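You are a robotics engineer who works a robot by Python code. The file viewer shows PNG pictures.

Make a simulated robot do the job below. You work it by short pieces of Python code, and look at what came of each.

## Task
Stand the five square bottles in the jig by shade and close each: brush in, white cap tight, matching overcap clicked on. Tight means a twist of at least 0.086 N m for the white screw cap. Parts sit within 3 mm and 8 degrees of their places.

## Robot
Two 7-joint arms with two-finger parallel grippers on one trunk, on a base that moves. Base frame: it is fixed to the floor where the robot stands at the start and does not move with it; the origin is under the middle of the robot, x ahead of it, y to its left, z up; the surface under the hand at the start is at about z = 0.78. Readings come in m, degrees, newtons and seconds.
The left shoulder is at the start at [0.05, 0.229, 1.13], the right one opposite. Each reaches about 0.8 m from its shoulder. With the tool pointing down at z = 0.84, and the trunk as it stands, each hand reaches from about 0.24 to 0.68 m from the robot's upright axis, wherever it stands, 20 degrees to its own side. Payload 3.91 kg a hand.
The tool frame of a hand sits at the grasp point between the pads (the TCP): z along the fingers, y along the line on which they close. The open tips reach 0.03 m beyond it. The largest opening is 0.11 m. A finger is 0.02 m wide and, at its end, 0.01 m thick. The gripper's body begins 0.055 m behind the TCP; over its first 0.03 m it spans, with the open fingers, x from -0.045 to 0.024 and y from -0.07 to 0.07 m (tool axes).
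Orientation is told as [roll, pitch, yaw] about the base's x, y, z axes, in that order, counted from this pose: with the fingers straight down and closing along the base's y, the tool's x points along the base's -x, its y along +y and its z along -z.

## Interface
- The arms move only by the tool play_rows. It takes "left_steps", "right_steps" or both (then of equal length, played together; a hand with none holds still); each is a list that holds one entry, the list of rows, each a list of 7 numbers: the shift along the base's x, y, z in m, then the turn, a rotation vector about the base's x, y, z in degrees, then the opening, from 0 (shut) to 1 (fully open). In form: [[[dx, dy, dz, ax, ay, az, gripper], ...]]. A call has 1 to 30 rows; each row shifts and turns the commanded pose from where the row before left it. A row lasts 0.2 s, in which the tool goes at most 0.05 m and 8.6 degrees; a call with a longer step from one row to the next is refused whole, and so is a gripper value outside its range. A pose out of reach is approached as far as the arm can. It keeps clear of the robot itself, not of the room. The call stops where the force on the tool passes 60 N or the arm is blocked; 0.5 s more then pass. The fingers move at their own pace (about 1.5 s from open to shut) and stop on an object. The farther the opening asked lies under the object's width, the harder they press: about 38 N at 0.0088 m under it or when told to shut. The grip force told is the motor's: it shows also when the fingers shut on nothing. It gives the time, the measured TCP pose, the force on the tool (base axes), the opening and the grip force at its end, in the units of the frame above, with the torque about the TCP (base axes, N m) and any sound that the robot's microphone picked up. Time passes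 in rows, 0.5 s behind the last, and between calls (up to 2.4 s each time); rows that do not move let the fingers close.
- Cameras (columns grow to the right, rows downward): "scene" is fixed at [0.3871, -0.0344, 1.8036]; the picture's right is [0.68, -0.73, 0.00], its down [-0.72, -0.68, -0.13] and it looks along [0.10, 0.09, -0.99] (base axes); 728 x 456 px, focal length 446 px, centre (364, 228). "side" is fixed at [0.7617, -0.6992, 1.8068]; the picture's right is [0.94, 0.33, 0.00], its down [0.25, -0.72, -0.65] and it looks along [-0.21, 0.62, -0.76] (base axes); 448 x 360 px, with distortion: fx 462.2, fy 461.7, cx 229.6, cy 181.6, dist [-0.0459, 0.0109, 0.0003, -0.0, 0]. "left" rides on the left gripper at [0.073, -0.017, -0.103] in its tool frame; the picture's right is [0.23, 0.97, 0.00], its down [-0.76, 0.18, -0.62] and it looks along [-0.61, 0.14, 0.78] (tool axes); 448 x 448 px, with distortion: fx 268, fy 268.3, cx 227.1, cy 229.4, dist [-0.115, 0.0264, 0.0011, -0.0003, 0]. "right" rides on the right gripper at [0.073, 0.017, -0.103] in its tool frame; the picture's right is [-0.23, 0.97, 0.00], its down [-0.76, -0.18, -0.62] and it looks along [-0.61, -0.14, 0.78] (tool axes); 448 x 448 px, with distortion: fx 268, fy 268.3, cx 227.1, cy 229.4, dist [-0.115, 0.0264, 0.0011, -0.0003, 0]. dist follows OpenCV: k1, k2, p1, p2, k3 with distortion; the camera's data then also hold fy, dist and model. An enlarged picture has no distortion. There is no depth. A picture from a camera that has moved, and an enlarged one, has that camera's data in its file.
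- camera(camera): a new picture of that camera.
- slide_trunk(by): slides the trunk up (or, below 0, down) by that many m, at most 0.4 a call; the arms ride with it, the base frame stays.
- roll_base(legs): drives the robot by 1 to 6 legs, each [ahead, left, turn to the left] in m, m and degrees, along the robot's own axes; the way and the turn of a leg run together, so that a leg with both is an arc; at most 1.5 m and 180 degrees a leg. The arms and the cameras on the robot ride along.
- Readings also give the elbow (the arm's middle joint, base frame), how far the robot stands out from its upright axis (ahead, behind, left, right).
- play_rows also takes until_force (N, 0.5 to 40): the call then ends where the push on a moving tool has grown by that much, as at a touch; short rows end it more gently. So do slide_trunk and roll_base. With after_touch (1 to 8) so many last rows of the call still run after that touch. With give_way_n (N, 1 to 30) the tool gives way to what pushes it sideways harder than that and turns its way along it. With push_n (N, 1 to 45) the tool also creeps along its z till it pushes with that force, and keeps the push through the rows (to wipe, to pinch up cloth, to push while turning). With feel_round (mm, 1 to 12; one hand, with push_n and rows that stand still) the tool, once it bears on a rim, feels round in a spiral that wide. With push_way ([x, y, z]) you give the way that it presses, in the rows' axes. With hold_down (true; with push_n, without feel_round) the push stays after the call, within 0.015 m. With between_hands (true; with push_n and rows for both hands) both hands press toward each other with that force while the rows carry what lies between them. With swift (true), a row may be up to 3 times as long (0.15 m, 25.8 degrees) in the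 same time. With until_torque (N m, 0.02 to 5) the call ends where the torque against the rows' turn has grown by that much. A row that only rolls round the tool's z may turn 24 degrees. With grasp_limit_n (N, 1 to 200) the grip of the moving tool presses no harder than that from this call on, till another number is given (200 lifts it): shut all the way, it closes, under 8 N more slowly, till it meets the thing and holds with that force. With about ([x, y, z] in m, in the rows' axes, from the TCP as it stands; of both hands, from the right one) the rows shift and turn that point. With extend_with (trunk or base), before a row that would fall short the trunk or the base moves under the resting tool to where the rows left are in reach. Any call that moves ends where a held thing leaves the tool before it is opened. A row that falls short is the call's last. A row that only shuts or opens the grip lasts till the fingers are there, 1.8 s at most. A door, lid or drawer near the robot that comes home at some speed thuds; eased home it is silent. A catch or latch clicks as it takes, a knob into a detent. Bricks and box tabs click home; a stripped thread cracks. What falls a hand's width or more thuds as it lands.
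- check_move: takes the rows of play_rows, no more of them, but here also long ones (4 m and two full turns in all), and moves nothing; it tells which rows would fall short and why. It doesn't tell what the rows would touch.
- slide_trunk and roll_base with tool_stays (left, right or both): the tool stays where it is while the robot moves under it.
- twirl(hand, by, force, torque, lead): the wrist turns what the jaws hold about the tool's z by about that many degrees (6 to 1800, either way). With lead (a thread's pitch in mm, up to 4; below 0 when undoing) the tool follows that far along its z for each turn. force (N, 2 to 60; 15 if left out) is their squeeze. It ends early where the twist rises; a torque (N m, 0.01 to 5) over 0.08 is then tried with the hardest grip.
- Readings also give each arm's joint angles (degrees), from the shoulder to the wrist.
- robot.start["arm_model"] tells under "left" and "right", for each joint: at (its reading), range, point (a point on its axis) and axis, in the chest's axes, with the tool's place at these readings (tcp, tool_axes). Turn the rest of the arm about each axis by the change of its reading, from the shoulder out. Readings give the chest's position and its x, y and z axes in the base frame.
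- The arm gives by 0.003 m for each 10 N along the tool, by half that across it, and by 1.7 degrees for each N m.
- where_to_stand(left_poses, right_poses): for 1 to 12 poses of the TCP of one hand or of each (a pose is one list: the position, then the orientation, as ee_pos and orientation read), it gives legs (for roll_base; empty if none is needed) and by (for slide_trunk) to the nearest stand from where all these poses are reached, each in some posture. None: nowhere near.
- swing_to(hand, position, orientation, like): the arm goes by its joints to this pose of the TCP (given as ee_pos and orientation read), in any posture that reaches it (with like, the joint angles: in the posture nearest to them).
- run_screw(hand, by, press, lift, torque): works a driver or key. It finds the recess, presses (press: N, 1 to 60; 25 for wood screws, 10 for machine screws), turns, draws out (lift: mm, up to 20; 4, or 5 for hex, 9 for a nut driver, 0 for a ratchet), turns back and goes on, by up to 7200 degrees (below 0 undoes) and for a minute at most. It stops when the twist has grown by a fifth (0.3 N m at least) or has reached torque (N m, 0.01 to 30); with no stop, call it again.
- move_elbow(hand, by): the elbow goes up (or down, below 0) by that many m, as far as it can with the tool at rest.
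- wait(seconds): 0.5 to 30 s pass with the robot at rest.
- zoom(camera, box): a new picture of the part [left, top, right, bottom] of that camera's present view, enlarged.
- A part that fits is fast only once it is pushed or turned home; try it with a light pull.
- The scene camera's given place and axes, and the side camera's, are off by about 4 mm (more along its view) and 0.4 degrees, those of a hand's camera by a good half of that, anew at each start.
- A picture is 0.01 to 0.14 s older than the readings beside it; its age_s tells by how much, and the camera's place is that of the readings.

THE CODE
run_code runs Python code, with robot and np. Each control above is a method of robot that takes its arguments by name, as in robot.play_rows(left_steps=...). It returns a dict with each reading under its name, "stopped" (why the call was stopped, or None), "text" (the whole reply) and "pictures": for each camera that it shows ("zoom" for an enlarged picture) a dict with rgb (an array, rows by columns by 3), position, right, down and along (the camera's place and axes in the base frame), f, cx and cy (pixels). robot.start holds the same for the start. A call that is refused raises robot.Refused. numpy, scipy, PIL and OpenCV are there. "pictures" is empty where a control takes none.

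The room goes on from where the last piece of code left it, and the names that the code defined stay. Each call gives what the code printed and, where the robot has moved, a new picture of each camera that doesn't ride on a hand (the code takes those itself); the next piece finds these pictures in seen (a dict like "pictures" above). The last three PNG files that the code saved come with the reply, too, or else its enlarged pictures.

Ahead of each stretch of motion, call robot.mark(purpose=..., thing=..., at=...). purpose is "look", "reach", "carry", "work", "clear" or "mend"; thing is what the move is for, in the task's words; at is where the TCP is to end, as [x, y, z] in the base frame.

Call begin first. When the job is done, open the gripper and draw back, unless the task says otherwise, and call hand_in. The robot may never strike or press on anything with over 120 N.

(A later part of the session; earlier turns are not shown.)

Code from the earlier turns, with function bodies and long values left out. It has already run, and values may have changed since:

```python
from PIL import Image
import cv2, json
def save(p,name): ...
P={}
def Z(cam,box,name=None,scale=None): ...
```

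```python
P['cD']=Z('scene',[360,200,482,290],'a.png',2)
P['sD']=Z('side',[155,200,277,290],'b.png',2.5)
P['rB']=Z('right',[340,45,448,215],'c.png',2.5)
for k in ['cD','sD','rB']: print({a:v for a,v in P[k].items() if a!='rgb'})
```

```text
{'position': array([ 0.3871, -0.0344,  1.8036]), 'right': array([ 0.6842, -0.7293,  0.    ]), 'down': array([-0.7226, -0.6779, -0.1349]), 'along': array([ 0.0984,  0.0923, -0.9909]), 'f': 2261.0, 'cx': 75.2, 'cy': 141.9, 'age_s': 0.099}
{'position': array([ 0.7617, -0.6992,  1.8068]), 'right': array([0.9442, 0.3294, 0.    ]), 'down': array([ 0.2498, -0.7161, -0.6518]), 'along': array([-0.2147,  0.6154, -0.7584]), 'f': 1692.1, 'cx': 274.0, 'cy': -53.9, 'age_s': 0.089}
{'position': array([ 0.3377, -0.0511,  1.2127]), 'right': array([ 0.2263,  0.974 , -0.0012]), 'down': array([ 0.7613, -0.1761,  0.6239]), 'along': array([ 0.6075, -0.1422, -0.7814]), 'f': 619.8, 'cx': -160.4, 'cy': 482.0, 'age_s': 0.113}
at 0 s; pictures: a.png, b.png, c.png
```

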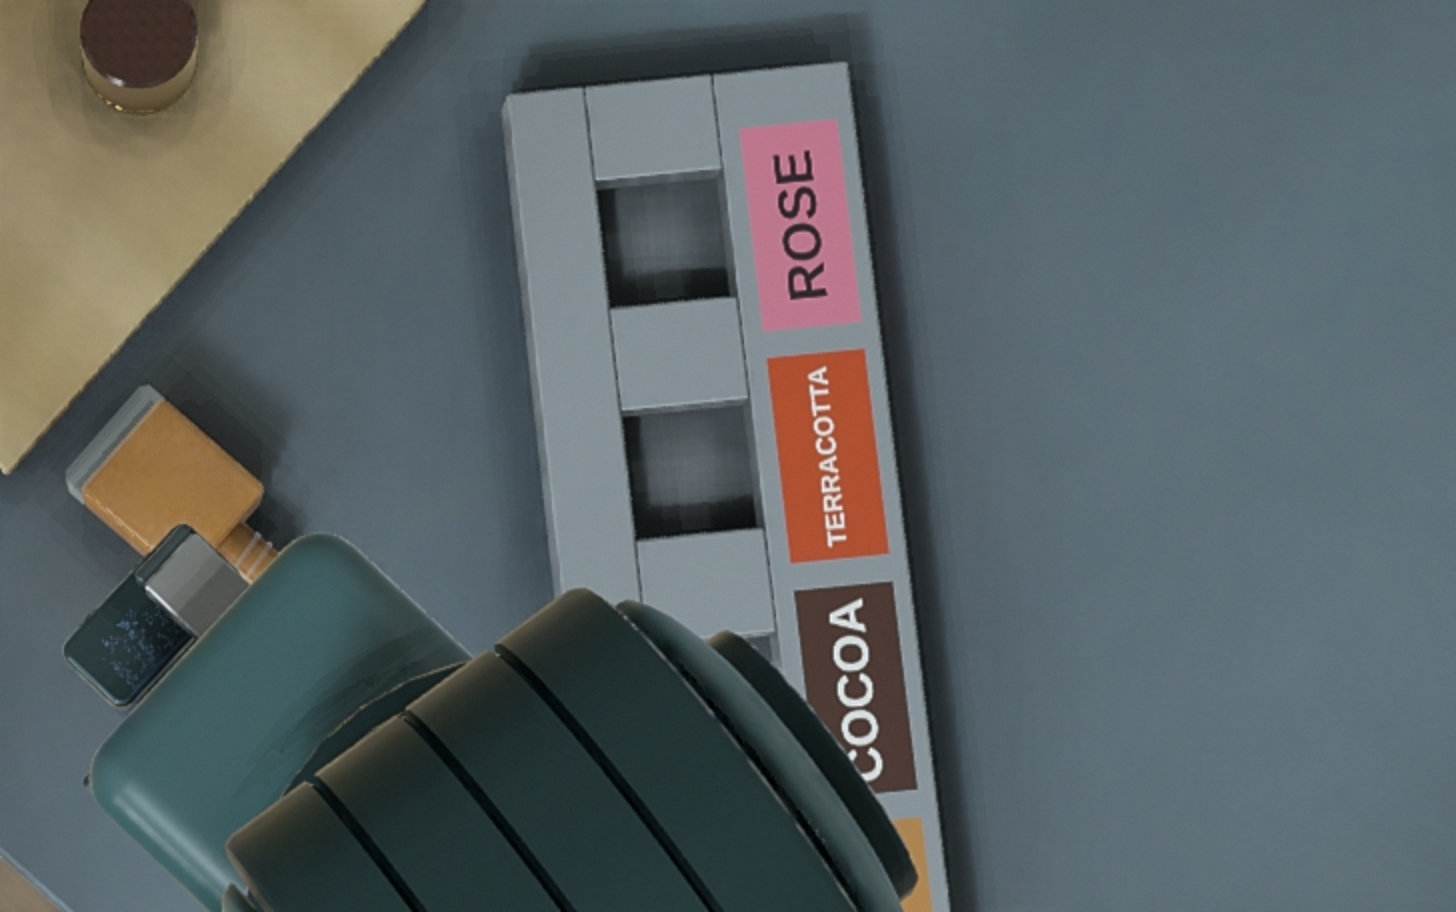

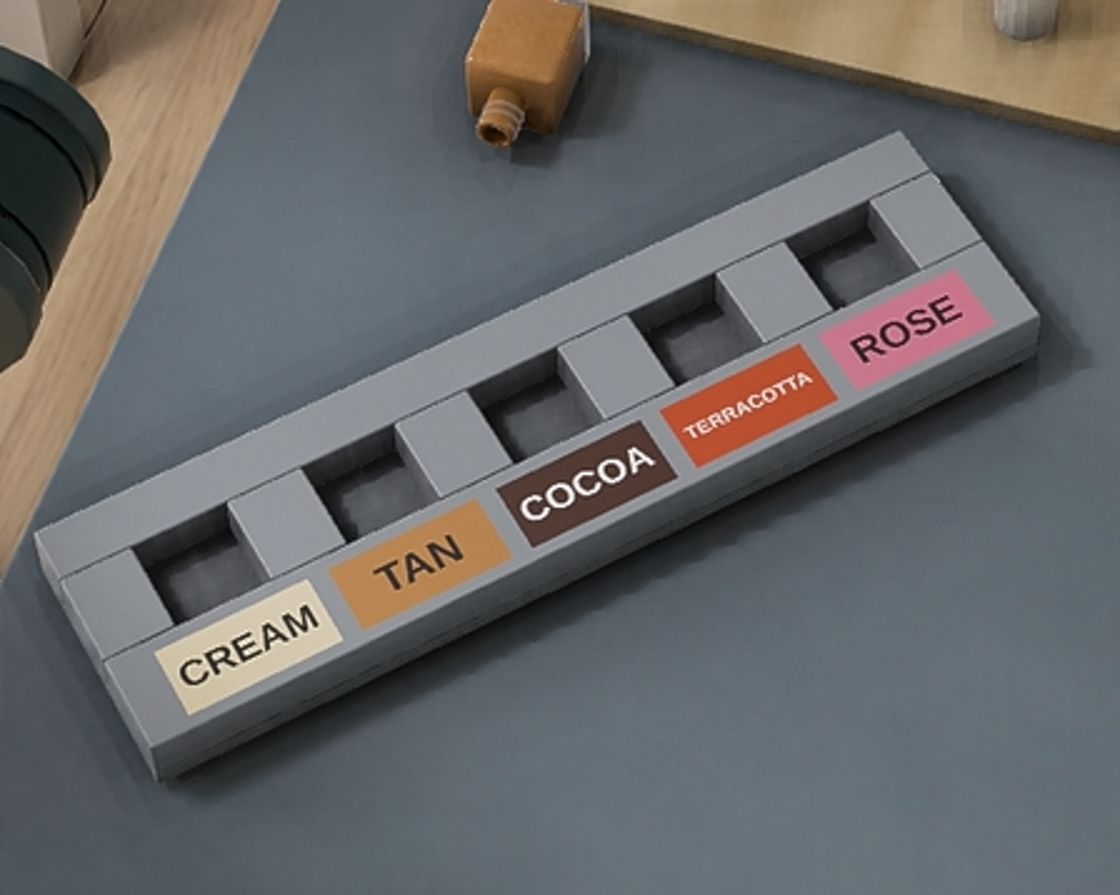

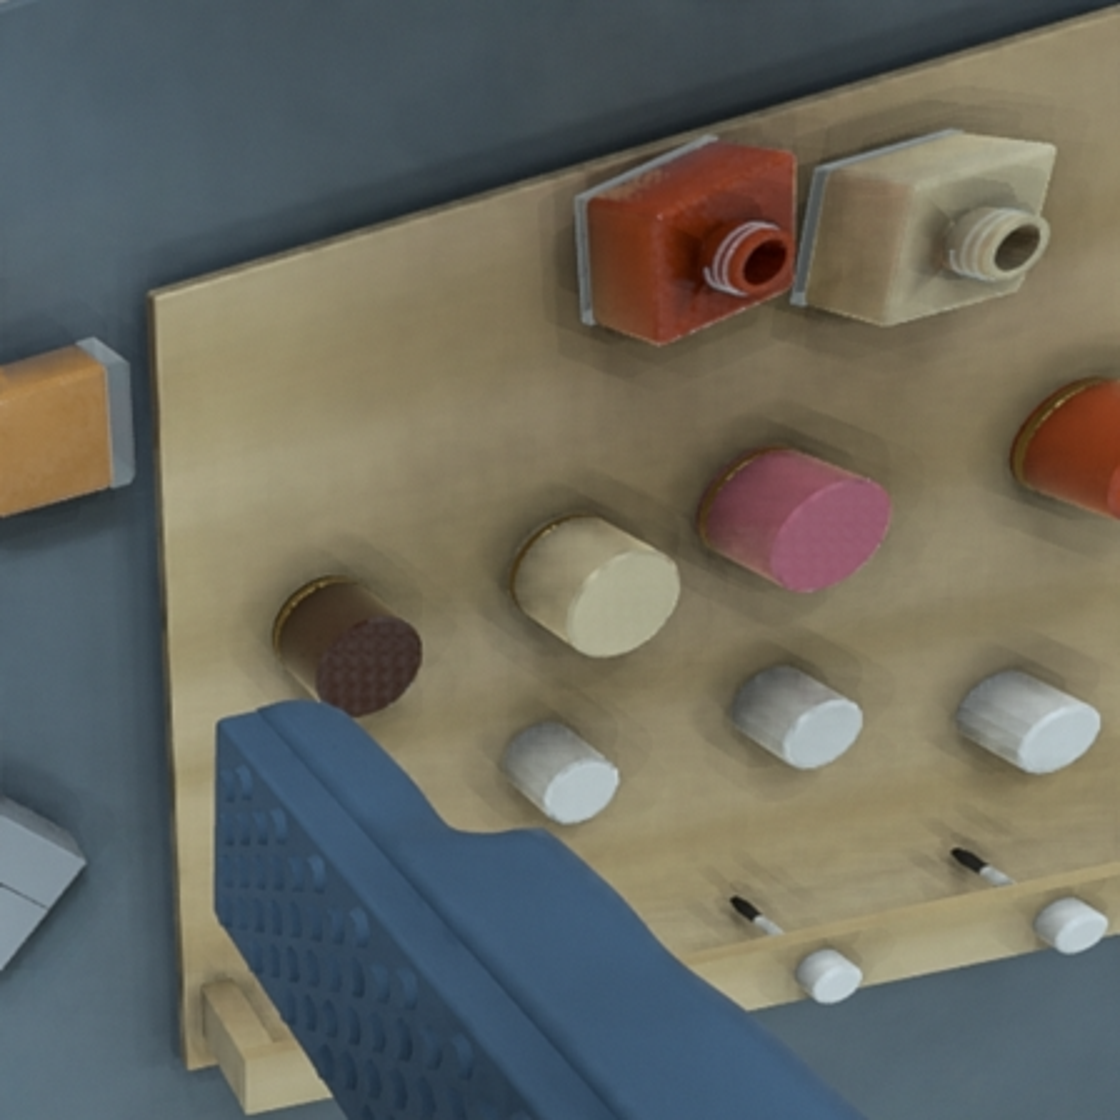

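```python
from scipy.optimize import least_squares
from scipy.spatial.transform import Rotation as Rot
np.set_printoptions(precision=4,suppress=True,linewidth=160)
OBS={
'sA':(2.5,dict(n_cocoa=(540,88),n_rose=(223,266),n_cream=(336,633),n_terra=(207,796),o_tan=(831,217),w5=(996,301),o_terra=(721,558),w4=(1062,655),o_rose=(606,804),w3=(905,844),NL=(431,282))),
'sB':(2.5,dict(n_terra=(406,86),o_rose=(759,93),o_cream=(720,241),o_cocoa=(645,441),w3=(1024,129),w2=(958,320),w1=(950,560),jA=(766,798))),
'sC':(2.5,dict(b5=(694,141),b4=(658,259),b3=(620,384),b2=(580,517),b1=(537,658),w1=(378,695),w2=(383,533),w3=(427,402),w4=(521,289),w5=(482,77),NL=(142,63),r1=(684,88),r2=(741,97),r4=(478,755),r3=(544,768))),
'cA':(2,dict(n_cocoa=(156,328),n_rose=(266,759),o_tan=(424,123),o_terra=(875,464),o_rose=(1143,724),w4=(1122,209),w3=(1292,472),n_cream=(866,884),NL=(229,531))),
'cB':(2,dict(n_cream=(351,212),n_terra=(477,385),o_rose=(573,84),o_cream=(727,194),o_cocoa=(915,358),w2=(877,39),w1=(1122,167),NR=(792,768))),
'cC':(2,dict(b5=(410,115),b4=(560,241),b3=(711,368),b2=(864,497),b1=(1018,628),w4=(467,379),w3=(577,549),w2=(727,677),w1=(925,781),r1=(306,79),r2=(350,32),r3=(1129,687),r4=(1087,737))),
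'lA':(2.5,dict(n_terra=(614,183),n_cream=(897,331),o_cocoa=(285,565),o_cream=(584,631),o_rose=(808,659),w1=(308,889),w2=(595,882),w3=(854,933))),
'lB':(2.5,dict(n_rose=(603,48),n_cocoa=(832,405),n_cream=(62,263),o_terra=(271,619),o_tan=(688,677),w5=(609,802),w4=(226,866),b4=(194,1037),b5=(385,1072),NL=(732,284))),
'rB':(2.5,dict(n_terra=(764,262),n_cream=(1018,247),o_rose=(833,536),o_cream=(626,604),o_cocoa=(369,666),w1=(584,791),w2=(824,734),w3=(1061,738),b2=(835,982),b3=(1079,930),NR=(153,294),jA=(86,862))),
'rA':(2.5,dict(jA=(985,745),jB=(846,925),jC=(52,546),jD=(133,286),NR=(1045,234))),
'sD':(2.5,dict(jA=(899,131),jB=(1040,316),jC=(152,747),jD=(34,533))),
'cD':(2,dict(jA=(507,96),jB=(848,62))),
}
names=['cream','tan','cocoa','terra','rose']
pk={'rA':[[(190,391),(289,443),(254,534),(157,485)],[(364,483),(456,532),(417,617),(327,571)],[(528,569),(614,614),(571,693),(487,651)],[(680,649),(760,691),(714,766),(635,725)],[(821,724),(895,763),(846,832),(774,796)]],
'sD':[[(133,549),(228,504),(271,578),(174,626)],[(302,468),(394,425),(441,497),(347,542)],[(468,390),(557,348),(606,418),(514,462)],[(629,314),(716,273),(766,342),(676,385)],[(785,241),(869,201),(921,268),(834,310)]],
'cD':[None,None,None,[(637,540),(622,410),(747,398),(762,528)],[(610,308),(596,180),(721,168),(736,297)]]}
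for k,v in pk.items():
    for n,q in zip(names,v):
        if q:
            for i,u in enumerate(q): OBS[k][1][f'p_{n}{i}']=u
CAM={'s':'side','c':'scene','l':'left','r':'right'}
def axes(p):
    M=np.array([p['right'],p['down'],p['along']]).T
    U,_,V=np.linalg.svd(M); return U@V
COR={c:np.zeros(6) for c in CAM.values()}   # in camera axes: shift, rotvec
def campose(p,cam,cor=None):
    c=(cor or COR)[cam]; M=axes(p)
    return p['position']+M@c[:3], M@Rot.from_rotvec(c[3:]).as_matrix()
def proj(p,cam,X,cor=None):
    o,M=campose(p,cam,cor); q=(np.asarray(X)-o)@M
    return np.stack([p['cx']+p['f']*q[...,0]/q[...,2],p['cy']+p['f']*q[...,1]/q[...,2]],-1)
def ray(p,cam,uv):
    o,M=campose(p,cam); d=M@np.array([(uv[0]-p['cx'])/p['f'],(uv[1]-p['cy'])/p['f'],1]); return o,d/np.linalg.norm(d)
def onz(p,cam,uv,z):
    o,d=ray(p,cam,uv); return o+d*(z-o[2])/d[2]
def tri(rays):
    A=sum(np.eye(3)-np.outer(d,d) for o,d in rays); b=sum((np.eye(3)-np.outer(d,d))@o for o,d in rays); return np.linalg.solve(A,b)
pts=sorted({n for k in OBS for n in OBS[k][1]})
X0={n:tri([ray(P[k],CAM[k[0]],np.array(OBS[k][1][n])/OBS[k][0]) for k in OBS if n in OBS[k][1]]) for n in pts}
cams=['scene','side','left','right']
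groups=[[n for n in pts if n.startswith('p_') or n[0]=='j'],['w1','w2','w3','w4'],['b1','b2','b3','b4','b5'],['o_cocoa','o_cream','o_rose','o_terra'],['n_cream','n_terra'],['NL','NR'],['r1','r2','r3','r4']]
def res(x):
    cor={c:x[6*i:6*i+6] for i,c in enumerate(cams)}; X=dict(zip(pts,x[24:].reshape(-1,3))); r=[]
    for k,(s,o) in OBS.items():
        ns=list(o); r.append(((proj(P[k],CAM[k[0]],np.array([X[n] for n in ns]),cor)*s-np.array([o[n] for n in ns]))/1.2).ravel())
    for c in cams:
        f=1 if c in('scene','side') else .55
        r.append(cor[c]/(f*np.array([.003,.003,.005,.005,.005,.005])))
    for g in groups:
        z=np.array([X[n][2] for n in g]); r.append((z-z.mean())/.0002)
    return np.concatenate(r)
s=least_squares(res,np.r_[np.zeros(24),np.concatenate([X0[n] for n in pts])],x_scale=.001)
for i,c in enumerate(cams): COR[c]=s.x[6*i:6*i+6]; print(c,COR[c][:3]*1000,np.degrees(COR[c][3:]))
X=dict(zip(pts,s.x[24:].reshape(-1,3)))
print(np.sqrt(np.mean(s.fun**2)),np.abs(s.fun).max())
for n in pts: print(n,X[n])
for n in names:
    q=np.array([X[f'p_{n}{i}'] for i in range(4)]); print(n,q.mean(0),[round(np.linalg.norm(q[i]-q[(i+1)%4]),4) for i in range(4)])
```

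```text
scene [-19.0672  44.6509  -7.8408] [ 2.0849  0.8241 -2.3673]
side [-96.5152  -9.7291 -14.8381] [-1.9976  3.7907 -5.0372]
left [ -3.5106 -10.0792  25.2803] [ 1.0556  2.739  -0.8718]
right [26.7801 36.7255 41.4534] [ 6.1307 -4.3291 -3.3956]
14.871215293020692 117.18696322819554
NL [0.4081 0.4012 0.719 ]
NR [0.4342 0.0562 0.7188]
b1 [0.6395 0.1145 0.8051]
b2 [0.6292 0.1919 0.8042]
b3 [0.6248 0.2505 0.8043]
b4 [0.6275 0.3025 0.805 ]
b5 [0.6236 0.3649 0.805 ]
jA [0.5736 0.0303 0.7642]
jB [ 0.6348 -0.0176  0.764 ]
jC [ 0.4523 -0.2491  0.7642]
jD [ 0.3921 -0.1997  0.7634]
n_cocoa [0.4238 0.423  0.7681]
n_cream [0.45   0.2247 0.7837]
n_rose [0.3775 0.3379 0.7665]
n_terra [0.4417 0.1705 0.7857]
o_cocoa [0.5239 0.1034 0.7729]
o_cream [0.5205 0.1648 0.7725]
o_rose [0.5123 0.2133 0.7726]
o_tan [0.4954 0.4203 0.7617]
o_terra [0.5094 0.2958 0.7731]
p_cocoa0 [ 0.4882 -0.1068  0.7637]
p_cocoa1 [ 0.5067 -0.0833  0.7638]
p_cocoa2 [ 0.5285 -0.1006  0.764 ]
p_cocoa3 [ 0.5098 -0.1245  0.7639]
p_cream0 [ 0.4206 -0.1932  0.7635]
p_cream1 [ 0.4396 -0.169   0.7635]
p_cream2 [ 0.4613 -0.1869  0.7638]
p_cream3 [ 0.4423 -0.2116  0.7638]
p_rose0 [ 0.5551 -0.0203  0.7638]
p_rose1 [0.5739 0.0029 0.7639]
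p_rose2 [ 0.5963 -0.0149  0.764 ]
p_rose3 [ 0.5774 -0.0384  0.764 ]
p_tan0 [ 0.4544 -0.1499  0.7636]
p_tan1 [ 0.4733 -0.1261  0.7637]
p_tan2 [ 0.4952 -0.1437  0.7639]
p_tan3 [ 0.4763 -0.1678  0.7638]
p_terra0 [ 0.5214 -0.0623  0.7637]
p_terra1 [ 0.5401 -0.0388  0.7638]
p_terra2 [ 0.5625 -0.0567  0.764 ]
p_terra3 [ 0.5434 -0.0804  0.7638]
r1 [0.6109 0.3984 0.8008]
r2 [0.6317 0.4011 0.801 ]
r3 [0.6528 0.0774 0.8013]
r4 [0.6321 0.0746 0.8011]
w1 [0.5882 0.1157 0.774 ]
w2 [0.57   0.1803 0.7756]
w3 [0.5688 0.2389 0.7759]
w4 [0.5835 0.3001 0.7749]
w5 [0.5378 0.4136 0.7595]
cream [ 0.4409 -0.1902  0.7636] [np.float64(0.0308), np.float64(0.0281), np.float64(0.0312), np.float64(0.0284)]
tan [ 0.4748 -0.1469  0.7638] [np.float64(0.0303), np.float64(0.0281), np.float64(0.0306), np.float64(0.0282)]
cocoa [ 0.5083 -0.1038  0.7639] [np.float64(0.0299), np.float64(0.0279), np.float64(0.0303), np.float64(0.0279)]
terra [ 0.5419 -0.0595  0.7638] [np.float64(0.0301), np.float64(0.0286), np.float64(0.0304), np.float64(0.0285)]
rose [ 0.5757 -0.0177  0.7639] [np.float64(0.0298), np.float64(0.0286), np.float64(0.0302), np.float64(0.0287)]
at 0 s; pictures: none, as the robot has not moved
```

```python
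s=least_squares(res,np.r_[np.zeros(24),np.concatenate([X0[n] for n in pts])],x_scale=.001,loss='cauchy',f_scale=2,max_nfev=200)
for i,c in enumerate(cams): COR[c]=s.x[6*i:6*i+6]; print(c,COR[c][:3]*1000,np.degrees(COR[c][3:]))
X=dict(zip(pts,s.x[24:].reshape(-1,3)))
for k,(sc,o) in OBS.items():
    for n in o:
        e=proj(P[k],CAM[k[0]],X[n])*sc-o[n]
        if np.abs(e).max()>3: print(k,n,e)
```

```text
scene [-2.9921  2.3891  0.9473] [ 0.1521 -0.3894 -0.1453]
side [-1.7536 -0.5383  0.2535] [-0.0808 -0.1718  0.0417]
left [0.3227 0.8409 4.1195] [ 0.0539  0.3326 -0.0776]
right [-0.5992  0.619   0.073 ] [ 0.029 -0.241  0.047]
sC w5 [ 0.1273 -3.3873]
rB w1 [-256.089   106.2715]
rB w2 [-242.5875   57.6887]
rB w3 [-236.664   -2.837]
rB b2 [-230.3395   49.7039]
rB b3 [-240.8127   53.1543]
at 0 s; pictures: none, as the robot has not moved
```

```python
o=OBS['rB'][1]
o['w4']=o['w3'];o['w3']=o['w2'];o['w2']=o.pop('w1');o['b4']=o['b3'];o['b3']=o.pop('b2')
s=least_squares(res,s.x,x_scale=.001,loss='soft_l1',f_scale=2,max_nfev=200)
for i,c in enumerate(cams): COR[c]=s.x[6*i:6*i+6]; print(c,COR[c][:3]*1000,np.degrees(COR[c][3:]))
X=dict(zip(pts,s.x[24:].reshape(-1,3)))
print(np.sqrt(np.mean(s.fun**2)),np.abs(s.fun).max())
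for n in pts: 
    if n[:2]!='p_':print(n,X[n])
for n in names:
    q=np.array([X[f'p_{n}{i}'] for i in range(4)]); print(n,q.mean(0),np.array([np.linalg.norm(q[i]-q[(i+1)%4]) for i in range(4)]))
print(np.degrees(np.arctan2(*(X['jA']-X['jD'])[1::-1])),np.degrees(np.arctan2(*(X['jB']-X['jC'])[1::-1])))
```

```text
scene [-3.1575  1.7714  1.0231] [ 0.1161 -0.3926 -0.1269]
side [-0.8413 -0.9019  1.0755] [-0.0625 -0.222   0.1068]
left [0.3279 1.1237 3.7161] [ 0.0772  0.3094 -0.0872]
right [-1.2005  0.279  -0.4353] [-0.0319 -0.1717  0.137 ]
0.6043053265901109 2.5642749273476304
NL [0.4168 0.3816 0.7861]
NR [0.4277 0.062  0.7861]
b1 [0.6334 0.1097 0.8393]
b2 [0.6315 0.1697 0.8393]
b3 [0.6293 0.2294 0.8393]
b4 [0.6272 0.2893 0.8393]
b5 [0.6252 0.3495 0.8393]
jA [0.5661 0.0374 0.8008]
jB [ 0.6241 -0.0129  0.8009]
jC [ 0.4396 -0.2236  0.801 ]
jD [ 0.3822 -0.1735  0.801 ]
n_cocoa [0.434  0.4029 0.8294]
n_cream [0.4492 0.2235 0.8369]
n_rose [0.3884 0.3262 0.8298]
n_terra [0.44   0.1729 0.8368]
o_cocoa [0.5173 0.1052 0.8205]
o_cream [0.5153 0.1653 0.8207]
o_rose [0.5097 0.2112 0.8206]
o_tan [0.501  0.4017 0.8128]
o_terra [0.5113 0.2853 0.8206]
r1 [0.614  0.3838 0.8307]
r2 [0.6339 0.3849 0.8308]
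r3 [0.6451 0.0753 0.8308]
r4 [0.6253 0.0739 0.8307]
w1 [0.5867 0.1016 0.8126]
w2 [0.5694 0.167  0.8127]
w3 [0.5672 0.2271 0.8126]
w4 [0.5829 0.2887 0.8126]
w5 [0.5403 0.3961 0.8046]
cream [ 0.4296 -0.1673  0.8009] [0.0289 0.0277 0.0293 0.0279]
tan [ 0.4638 -0.1281  0.801 ] [0.0288 0.0279 0.0291 0.0279]
cocoa [ 0.4981 -0.0887  0.801 ] [0.0288 0.0279 0.0292 0.0278]
terra [ 0.5323 -0.0495  0.801 ] [0.029  0.028  0.0293 0.0279]
rose [ 0.5666 -0.0103  0.801 ] [0.0289 0.0281 0.0292 0.0281]
48.914744056755126 48.79804698931832
at 0 s; pictures: none, as the robot has not moved
```

```python
def T(*obs):
    rays=[ray(P[k],CAM[k[0]],np.array(uv)/OBS[k][0]) for k,uv in obs]; x=tri(rays)
    return x
def OZ(k,uv,z): return onz(P[k],CAM[k[0]],np.array(uv)/OBS[k][0],z)
def mmpp(k,x):
    o,M=campose(P[k],CAM[k[0]]); return ((x-o)@M)[2]/P[k]['f']/OBS[k][0]*1000
print('oc dia',(706-584)*mmpp('sB',X['o_cocoa']),'wc dia',(995-905)*mmpp('sB',X['w1']),'neck',(432-380)*mmpp('sB',X['n_terra']),'hole',(423-389)*mmpp('sB',X['n_terra']),'brush',(557-517)*mmpp('sC',X['b1']))
a,b=OZ('sB',(339,274),.786),OZ('sB',(463,285),.786); print('terra base',a,b,np.linalg.norm(a-b))
print('brush tips',T(('rB',(733,898)),('lB',(18,931))),T(('rB',(953,850)),('lB',(201,965))))
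# bottle model fit
def bottle_pts(w=.027,wb=.026,hb=.005,hs=.036,hn=.0507):
    c=np.array([[1,1],[-1,1],[-1,-1],[1,-1]])/2
    return np.r_[np.c_[c*w,np.zeros(4)],np.c_[c*w,np.full(4,hb)],np.c_[c*wb,np.full(4,hs)],[[0,0,hn]]]
print('terra top',T(('sB',(339,163)),('cB',(513,474)),('lA',(545,82))),T(('sB',(478,93)),('cB',(469,322)),('lA',(716,289))))
print('rose top',T(('sA',(154,341)),('cA',(273,859))),T(('sA',(232,366)),('cA',(382,810)),('lB',(497,75))),T(('sA',(328,311)),('cA',(351,680)),('lB',(569,190))),T(('cA',(236,735)),('lB',(652,77))))
print('rose bot',T(('sA',(186,477)),('cA',(366,881))),T(('sA',(269,508)),('cA',(482,833)),('lB',(431,138))),T(('sA',(364,449)),('cA',(444,702)),('lB',(510,240))))
print('tan', T(('sB',(181,801)),('rA',(830,387))))
print('tan top',T(('sB',(187,583)),('cB',(846,773)),('rA',(1021,291))),T(('sB',(316,606)),('cB',(921,686)),('rA',(1029,400))),T(('sB',(266,728)),('cB',(1031,785)),('rA',(899,436))),T(('sB',(141,697)),('rA',(886,325))))
```

```text
oc dia 25.968851605366968 wc dia 18.98896671361997 neck 11.461856255996633 hole 7.494290628920875 brush 12.189935892837422
terra base [0.4284 0.1578 0.786 ] [0.4559 0.1638 0.786 ] 0.02819008951716545
brush tips [0.6289 0.2286 0.7907] [0.6278 0.2896 0.789 ]
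terra top [0.4302 0.1563 0.8237] [0.4511 0.1883 0.8225]
rose top [0.3755 0.3179 0.8117] [0.3968 0.307  0.8203] [0.4109 0.329  0.8211] [0.3878 0.3419 0.8085]
rose bot [0.3847 0.3122 0.78  ] [0.4078 0.2993 0.7896] [0.4213 0.3239 0.789 ]
tan [0.4504 0.0017 0.7941]
tan top [0.4349 0.0499 0.8047] [0.4625 0.0515 0.8056] [0.4636 0.0165 0.8065] [0.436  0.0164 0.8051]
at 0 s; pictures: none, as the robot has not moved
```

```python
def box_for(cam,x,half):
    # box in the present raw view around world point x
    p=robot.camera(camera=cam)['pictures'][cam]
    o,M=campose(p,cam); q=(np.asarray(x)-o)@M; a,b=q[0]/q[2],q[1]/q[2]
    if 'dist' in p:
        k1,k2=p['dist'][:2]; r2=a*a+b*b; g=1+k1*r2+k2*r2*r2; a*=g;b*=g
    u,v=p['cx']+p['f']*a,p['cy']+p['f']*b
    H,W=p['rgb'].shape[:2]; h=max(half*p['f']/q[2],H/12); w=h*W/H
    u=np.clip(u,w,W-w); v=np.clip(v,h,H-h)
    return [int(u-w),int(v-h),int(u+w),int(v+h)]
def look(key,cam,x,half,name=None,scale=2.5):
    p=Z(cam,box_for(cam,x,half),name,scale); p['cam']=cam; p['scale']=scale; P[key]=p; OBS.setdefault(key,(scale,{})); return p
look('rC','right',[.449,.028,.795],.035,'a.png')
look('rD','right',[.447,-.148,.80],.05,'b.png')
look('sE','side',[.481,-.108,.80],.05,'c.png')
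for k in['rC','rD','sE']: print(P[k]['f'])
```

```text
1432.7
1486.0
2748.5
at 0 s; pictures: a.png, b.png, c.png
```

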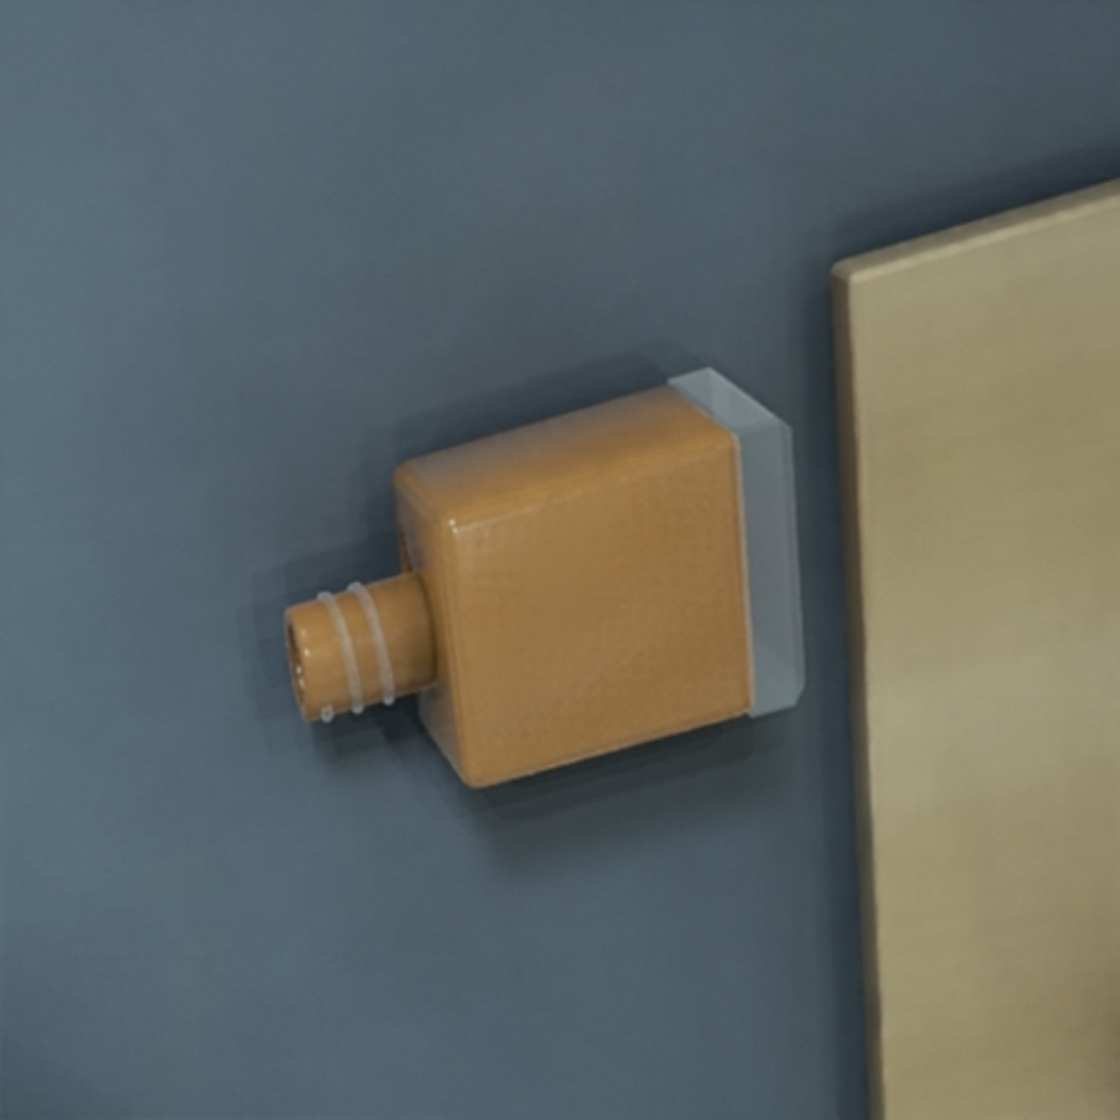

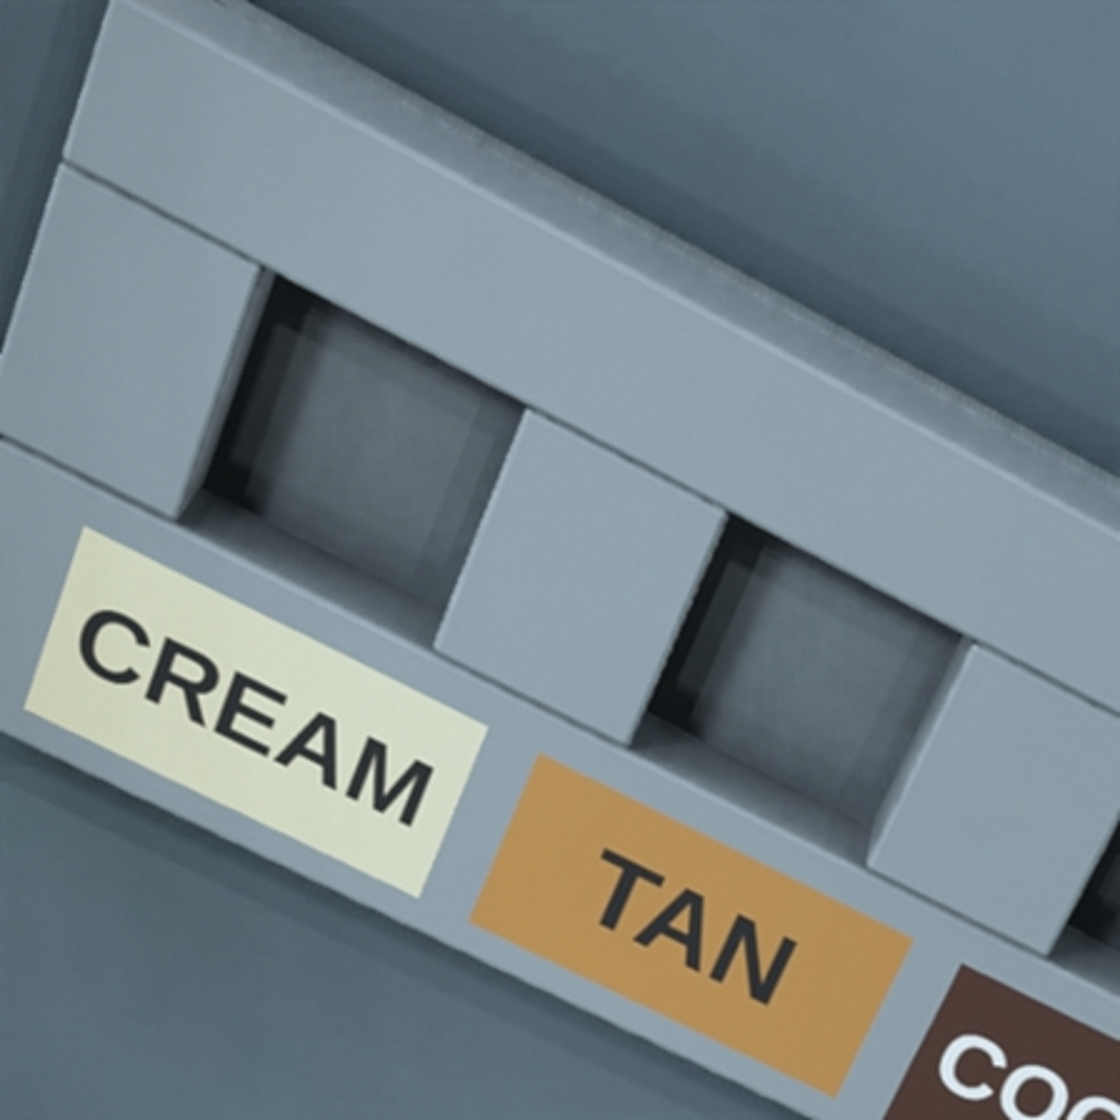

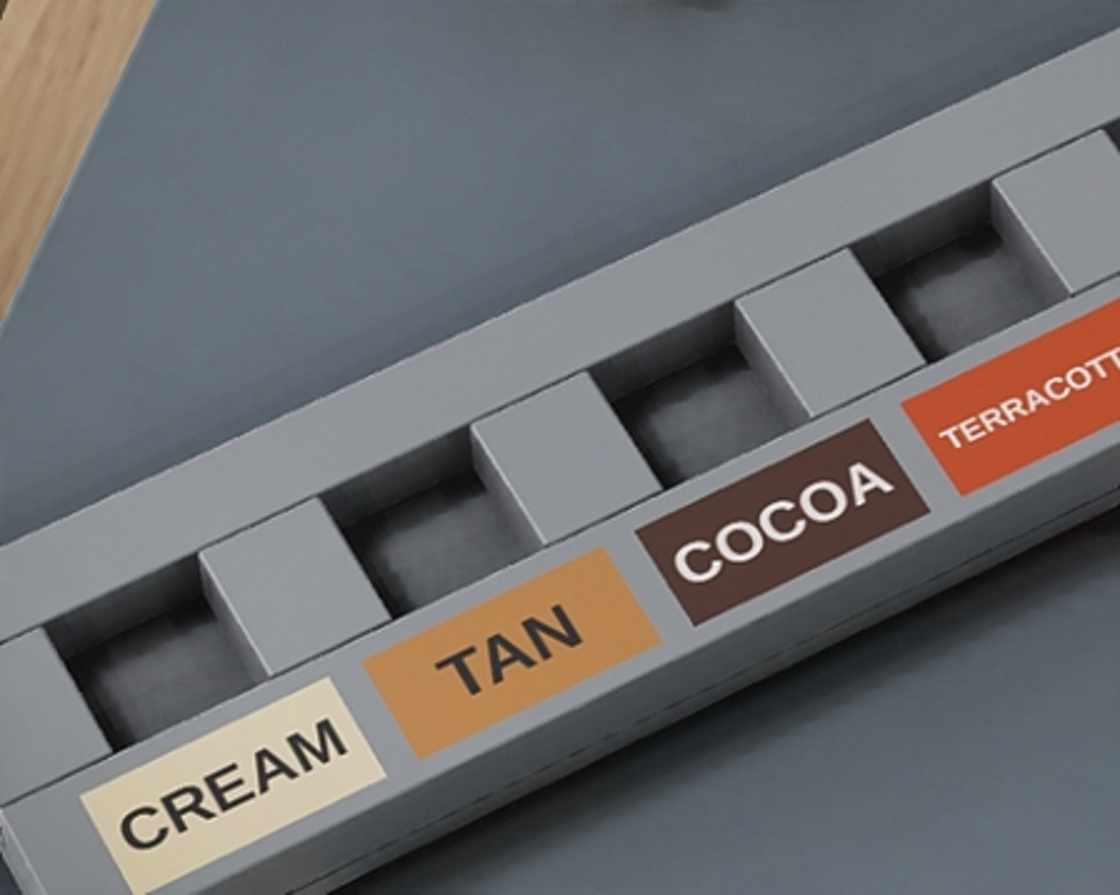

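```python
for q in ([(261,264),(526,407),(434,648),(176,518)],[(728,513),(974,642),(867,864),(630,745)]):
    q=np.array([OZ('rD',u,.801) for u in q]); print(q.mean(0),np.array([np.linalg.norm(q[i]-q[(i+1)%4]) for i in range(4)]))
for zt in (.805,.806):
    a,b=OZ('rC',(790,426),zt),OZ('rC',(797,705),zt); print(a,b,np.linalg.norm(a-b))
    c,d=OZ('rC',(443,522),zt),OZ('rC',(468,790),zt); print(c,d,np.linalg.norm(c-d), np.degrees(np.arctan2(*((a+b)/2-(c+d)/2)[1::-1])))
print(OZ('rC',(711,367),.778))
print('tan neck',T(('sB',(181,801)),('rC',(297,665))))
print('table',T(('sB',(314,699)),('rC',(805,690))),T(('sB',(317,606)),('rC',(797,705))),T(('sB',(187,580)),('rC',(790,426))))
AM=robot.start['arm_model']
def fk(h,q,chest):
    m=AM[h]; R=np.eye(3); t=np.zeros(3); pts=[]
    for i in range(7):
        a=np.array(m['axis'][i]); a=a/np.linalg.norm(a); p=np.array(m['point'][i])
        pts.append(R@p+t+chest)
        Ri=Rot.from_rotvec(a*np.radians(q[i]-m['at'][i])).as_matrix()
        t=t+R@(p-Ri@p); R=R@Ri
    return R@np.array(m['tcp'])+t+chest, R@np.array(m['tool_axes']).T, pts
R0=np.diag([-1.,1,-1])
def Rof(o): return Rot.from_euler('xyz',o,degrees=True).as_matrix()@R0
def Oof(R): return Rot.from_matrix(R@R0.T).as_euler('xyz',degrees=True)
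def ik(h,pos,R,q0,chest):
    lo,hi=np.array(AM[h]['range']).T
    def f(q):
        p,Rq,_=fk(h,q,chest); return np.r_[(p-pos)*1000,Rot.from_matrix(Rq@R.T).as_rotvec()*200,(q-q0)*.003]
    s=least_squares(f,np.clip(q0,lo+2.1,hi-2.1),bounds=(lo+2,hi-2)); return s.x,np.linalg.norm(s.fun[:6])
chest=np.array(robot.start['chest position']); ql=np.array(AM['left']['at']); qr=np.array(AM['right']['at'])
for n,p,y in [('b1',X['b1']+[0,0,.022],0),('b5',X['b5']+[0,0,.022],0),('cocoa',[.434,.403,.83],0),('cream pocket',[.43,-.167,.87],0),('cream pocket',[.43,-.167,.95],0),('rose pocket',[.567,-.01,.87],0),('cream',[.449,.223,.84],0)]:
    q,e=ik('left',np.array(p),Rof([0,0,y]),ql,chest); print(n,q.round(0),round(e,2),fk('left',q,chest)[2][3])
```

```text
[ 0.4295 -0.1673  0.801 ] [0.0293 0.0282 0.0293 0.0284]
[ 0.4639 -0.128   0.801 ] [0.0292 0.0281 0.029  0.028 ]
[0.4365 0.0513 0.805 ] [0.4637 0.0514 0.805 ] 0.02720345827618992
[0.4373 0.0162 0.805 ] [0.4643 0.0167 0.805 ] 0.026993919111725852 91.1697370234154
[0.4362 0.051  0.806 ] [0.4634 0.0511 0.806 ] 0.027136818378770446
[0.437  0.0161 0.806 ] [0.464  0.0166 0.806 ] 0.02692779251920627 91.16973702341528
[0.4353 0.05   0.778 ]
tan neck [0.4505 0.0015 0.7943]
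table [0.4659 0.0536 0.7788] [0.463  0.0508 0.8065] [0.4351 0.0498 0.8063]
b1 [  82.    3.  -89.   30.  -94.   83. -153.] 0.0 [0.3584 0.2256 1.088 ]
b5 [  83.   32.  -92.   41.  -90.   81. -170.] 5.57 [0.3233 0.3733 1.0957]
cocoa [  78.   71.  -95.   97.  -96.   74. -153.] 0.0 [0.1676 0.5149 1.1029]
cream pocket [  81.  -17.  -92.   58.  -98.   86. -104.] 0.0 [0.3372 0.118  1.0832]
cream pocket [  90.  -17.  -88.   60.  -91.   92. -103.] 0.0 [0.3419 0.1203 1.1301]
rose pocket [  82.   -1.  -90.   48.  -96.   85. -131.] 0.0 [0.3576 0.2038 1.0886]
cream [  77.   50.  -91.  103. -101.   81. -126.] 0.0 [0.2606 0.4519 1.08  ]
at 0 s; pictures: none, as the robot has not moved
```

```python
JA=48.86
jl=np.array([np.cos(np.radians(JA)),np.sin(np.radians(JA)),0]); ja=np.array([-jl[1],jl[0],0]); ez=np.array([0,0,1.])
pc=np.array([np.mean([X[f'p_{n}{i}'] for i in range(4)],0) for n in names]); c0=pc.mean(0); pitch=np.polyfit(np.arange(5),pc@jl,1)[0]; print(pitch)
POCK={n:c0+(i-2)*pitch*jl for i,n in enumerate(names)}
def frame(xa,za):
    za=za/np.linalg.norm(za); xa=xa-za*(xa@za); xa/=np.linalg.norm(xa); return np.array([xa,np.cross(za,xa),za]).T
def hd(a): return np.array([np.cos(np.radians(a)),np.sin(np.radians(a)),0])
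tanbase=np.array([.4495,.0510,.7925]); 
for th in (45,):
  t=np.radians(th); d=hd(91.2)*np.sin(t)-ez*np.cos(t)
  for up in (1,-1):
    Rp=frame(ez*up,d); tip=tanbase-hd(91.2)*.025-ez*.002; pp=tip-.03*d
    for q7 in (-100,0,100):
        q0=qr.copy(); q0[6]=q7
        q,e=ik('right',pp,Rp,q0,chest); print('pick',up,q.round(0),round(e,1),fk('right',q,chest)[2][3])
    for az in (JA,JA+90,JA-90):
        d2=hd(az)*np.cos(t)-ez*np.sin(t); Rq=frame(-ez*up,d2); pq=POCK['tan']+ez*.01-.03*d2
        for q7 in (-120,120):
            q0=qr.copy(); q0[6]=q7
            q,e=ik('right',pq,Rq,q0,chest); print('   place',round(az),q.round(0),round(e,1),fk('right',q,chest)[2][3])
```

```text
0.05209794572092335
pick 1 [ 49.  29. -66.  92. -95.  57. -46.] 0.0 [ 0.2656 -0.3644  0.951 ]
pick 1 [ 51.  30. -69.  92. -93.  55. -46.] 0.0 [ 0.2702 -0.3676  0.9592]
pick 1 [ 52.  30. -71.  92. -92.  54. -46.] 0.0 [ 0.2723 -0.369   0.963 ]
   place 49 [  57.   60.  -84.  117. -129.   34. -161.] 0.0 [ 0.1982 -0.4871  1.0386]
   place 49 [  14.   40.  -28.  117. -129.   61.  170.] 0.0 [ 0.1277 -0.4217  0.8986]
   place 139 [  69.    6. -145.    4. -162. -113. -137.] 97.1 [ 0.3341 -0.2499  1.0046]
   place 139 [ 62.  26. -67.  57. -74. 101.  70.] 0.0 [ 0.3076 -0.3499  1.0037]
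   place -41 [  70.   21.  -99.  107. -148.  110.  -52.] 0.0 [ 0.3279 -0.3203  1.0234]
   place -41 [  63.   21.  -92.  107.   26. -113.  122.] 0.0 [ 0.3148 -0.3232  0.996 ]
pick -1 [ 102.   14. -145.   92. -156.  -19. -119.] 0.0 [ 0.3512 -0.2938  1.1762]
pick -1 [ 44.  27. -60.  92. -99.  61. 134.] 0.0 [ 0.2552 -0.3553  0.9332]
pick -1 [ 49.  29. -67.  92. -94.  56. 134.] 0.0 [ 0.2669 -0.3653  0.9533]
   place 49 [   5.   12.   -5.  117. -140.   83.  -32.] 0.0 [ 0.0979 -0.2924  0.8297]
   place 49 [  74.   59. -104.  117. -133.   27.   30.] 0.0 [ 0.219  -0.4854  1.0778]
   place 139 [  64.   27.  -71.   57.  -71.   99. -110.] 0.0 [ 0.3099 -0.3526  1.0113]
   place 139 [  59.   25.  -60.   57.  -80.  104. -109.] 0.0 [ 0.3037 -0.344   0.9909]
   place -41 [ 110.   -9. -145.  118. -121.   77. -170.] 78.4 [ 0.3421 -0.17    1.2199]
   place -41 [  81.   18. -111.  107. -137.  103.  137.] 0.0 [ 0.3464 -0.3064  1.0741]
at 0 s; pictures: none, as the robot has not moved
```

```python
from scipy.ndimage import map_coordinates, gaussian_filter
from PIL import ImageDraw
for k in P:
    if k in OBS: P[k].setdefault('cam',CAM[k[0]]); P[k].setdefault('scale',OBS[k][0])
def lab(p):
    if 'lab' not in p: p['lab']=gaussian_filter(cv2.cvtColor(p['rgb'],cv2.COLOR_RGB2LAB).astype(float),(.7,.7,0))
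    return p['lab']
def seg(a,b,n=10,m=.12):
    s=np.linspace(m,1-m,n)[:,None]; a=np.array(a,float);b=np.array(b,float); return a+(b-a)*s,np.tile((b-a)/np.linalg.norm(b-a),(n,1))
def circ(r,z,n=32,a0=0,a1=2*np.pi):
    a=np.linspace(a0,a1,n,endpoint=False); return np.c_[r*np.cos(a),r*np.sin(a),np.full(n,z)],np.c_[-np.sin(a),np.cos(a),0*a]
def cat(E): return np.concatenate([e[0] for e in E]),np.concatenate([e[1] for e in E])
def cyl_sil(c,r,z0,z1,n=8):
    a=np.arctan2(c[1],c[0]); da=np.arccos(min(1,r/np.hypot(c[0],c[1])))
    return [seg([r*np.cos(a+s*da),r*np.sin(a+s*da),z0],[r*np.cos(a+s*da),r*np.sin(a+s*da),z1],n) for s in(1,-1)]
BW,BH,BN,NR_=.0273,.0362,.0507,.0057
def m_bottle(c,zmin=0):
    h=BW/2; E=[]; cs=np.array([[1,1],[-1,1],[-1,-1],[1,-1]])*h; ns=np.array([[0,1],[-1,0],[0,-1],[1,0]])
    vis=[c[:2]@n>h for n in ns]; top=c[2]>BH
    for i in range(4):
        a,b=cs[i],cs[(i+1)%4]
        if vis[i]!=top: E.append(seg([*a,BH],[*b,BH]))
        if vis[i] and zmin==0: E.append(seg([*a,0],[*b,0]))
        if vis[i]!=vis[i-1]: E.append(seg([*a,max(zmin,.005)],[*a,BH]))
    if c[2]>BN: E.append(circ(.00375,BN,24))
    E+=cyl_sil(c,NR_,BH,BN,4)
    return cat(E)
def m_cyl(r,H,bottom=True,rt=None):
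    def f(c):
        E=[circ(rt or r,H)]+cyl_sil(c,r,0,H)
        if bottom: a=np.arctan2(c[1],c[0]); E.append(circ(r,0,12,a-1.3,a+1.3))
        return cat(E)
    return f
def match(p,model,t,R,rad=4,cor=None):
    o,M=campose(p,p['cam']); L,Tn=model(R.T@(o-t)); W=L@R.T+t
    u=proj(p,p['cam'],W); d=proj(p,p['cam'],W+1e-4*Tn@R.T)-u; d/=np.linalg.norm(d,axis=1)[:,None]+1e-12; n=np.c_[-d[:,1],d[:,0]]
    s=np.arange(-rad-1,rad+1.01,.25); Q=u[:,None]+n[:,None]*s[None,:,None]-.5; I=lab(p); H_,W_=I.shape[:2]
    ok=(u[:,0]>3)&(u[:,1]>3)&(u[:,0]<W_-3)&(u[:,1]<H_-3)&(((W-o)@M)[:,2]>0)
    V=np.stack([sum(map_coordinates(I[...,c],[Q[...,1]+k*d[:,1,None],Q[...,0]+k*d[:,0,None]],order=1,mode='nearest') for k in(-1,0,1))/3 for c in range(3)],-1)
    G=np.linalg.norm(V[:,4:]-V[:,:-4],axis=-1); s=s[2:-2]
    pk=(G[:,1:-1]>=G[:,:-2])&(G[:,1:-1]>=G[:,2:]); Gw=np.where(pk,G[:,1:-1]*np.exp(-.5*(s[1:-1]/rad*1.2)**2),0); j=Gw.argmax(1)+1; i=np.arange(len(j))
    den=G[i,j-1]-2*G[i,j]+G[i,j+1]; off=s[j]+.25*np.clip(.5*(G[i,j-1]-G[i,j+1])/np.where(den==0,1,den),-1,1)
    ok&=(Gw.max(1)>2.0)
    return L[ok],(u+n*off[:,None])[ok],n[ok]
def fit(keys,model,t,R,free=(0,1,2,3,4,5),rads=(6,4,2.5,2),prior=None):
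    t=np.array(t,float); free=list(free)
    for rad in rads:
        Ms=[(P[k],)+match(P[k],model,t,R,rad) for k in keys]
        def un(x):
            v=np.zeros(6); v[free]=x; return t+v[:3]*1e-3,Rot.from_rotvec(np.radians(v[3:])).as_matrix()@R
        def f(x):
            tt,RR=un(x); return np.concatenate([((proj(p,p['cam'],L@RR.T+tt)-U)*N).sum(1) for p,L,U,N in Ms if len(L)]+[x*.02])
        s=least_squares(f,np.zeros(len(free)),loss='soft_l1',f_scale=.5); t,R=un(s.x)
    return t,R,float(np.median(np.abs(s.fun)))
def overlay(k,items,name=None,scale=None,crop=None):
    p=P[k]; sc=scale or p['scale']; im=Image.fromarray(p['rgb']); im=im.resize((int(im.width*sc),int(im.height*sc)),Image.BICUBIC); D=ImageDraw.Draw(im)
    o,M=campose(p,p['cam'])
    for j,(model,t,R) in enumerate(items):
        L,_=model(R.T@(o-t))
        for u in proj(p,p['cam'],L@R.T+t)*sc: D.rectangle([u[0]-1,u[1]-1,u[0],u[1]],fill=[(0,255,0),(0,255,255),(255,255,0)][j%3])
    if name: im.save(name)
    return im
def Rz(a): return Rot.from_euler('z',a,degrees=True).as_matrix()
def yawof(R): return np.degrees(np.arctan2(R[1,0],R[0,0]))
B={}
B['terra']=fit(['sB','cB','lA','rB'],m_bottle,[*X['n_terra'][:2],.786],Rz(12),(0,1,2,5))
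B['cream']=fit(['sA','cB','lA','rB','lB'],m_bottle,[*X['n_cream'][:2],.786],Rz(2),(0,1,2,5))
B['cocoa']=fit(['sA','cA','lB'],m_bottle,[*X['n_cocoa'][:2],.7785],Rz(-22),(0,1,2,5))
b0=(np.array([.3847,.3122,.78])+[.4213,.3239,.789])/2
B['rose']=fit(['sA','cA','lB'],m_bottle,b0,frame(np.array([.4078,.2993,.7896])-[.3847,.3122,.78],X['n_rose']-b0))
B['tan']=fit(['sB','rC','rB'],m_bottle,tanbase,frame(hd(1.2),-hd(91.2)))
for n,(t,R,e) in B.items(): print(n,t,round(yawof(R),1),R[:,2],round(e,2))
it=[(m_bottle,t,R) for t,R,e in B.values()]
overlay('sA',it,'a.png');overlay('cA',it,'b.png');overlay('sB',it,'c.png');
```

```text
terra [0.4401 0.1727 0.7867] 11.2 [0. 0. 1.] 0.53
cream [0.4493 0.223  0.7869] 1.9 [0. 0. 1.] 0.47
cocoa [0.4339 0.403  0.778 ] -17.5 [0. 0. 1.] 0.66
rose [0.4033 0.3179 0.7826] -28.8 [-0.2875  0.1603  0.9443] 0.48
tan [0.4489 0.0514 0.793 ] 2.0 [ 0.0344 -0.9992  0.0217] 0.43
at 0 s; pictures: a.png, b.png, c.png
```

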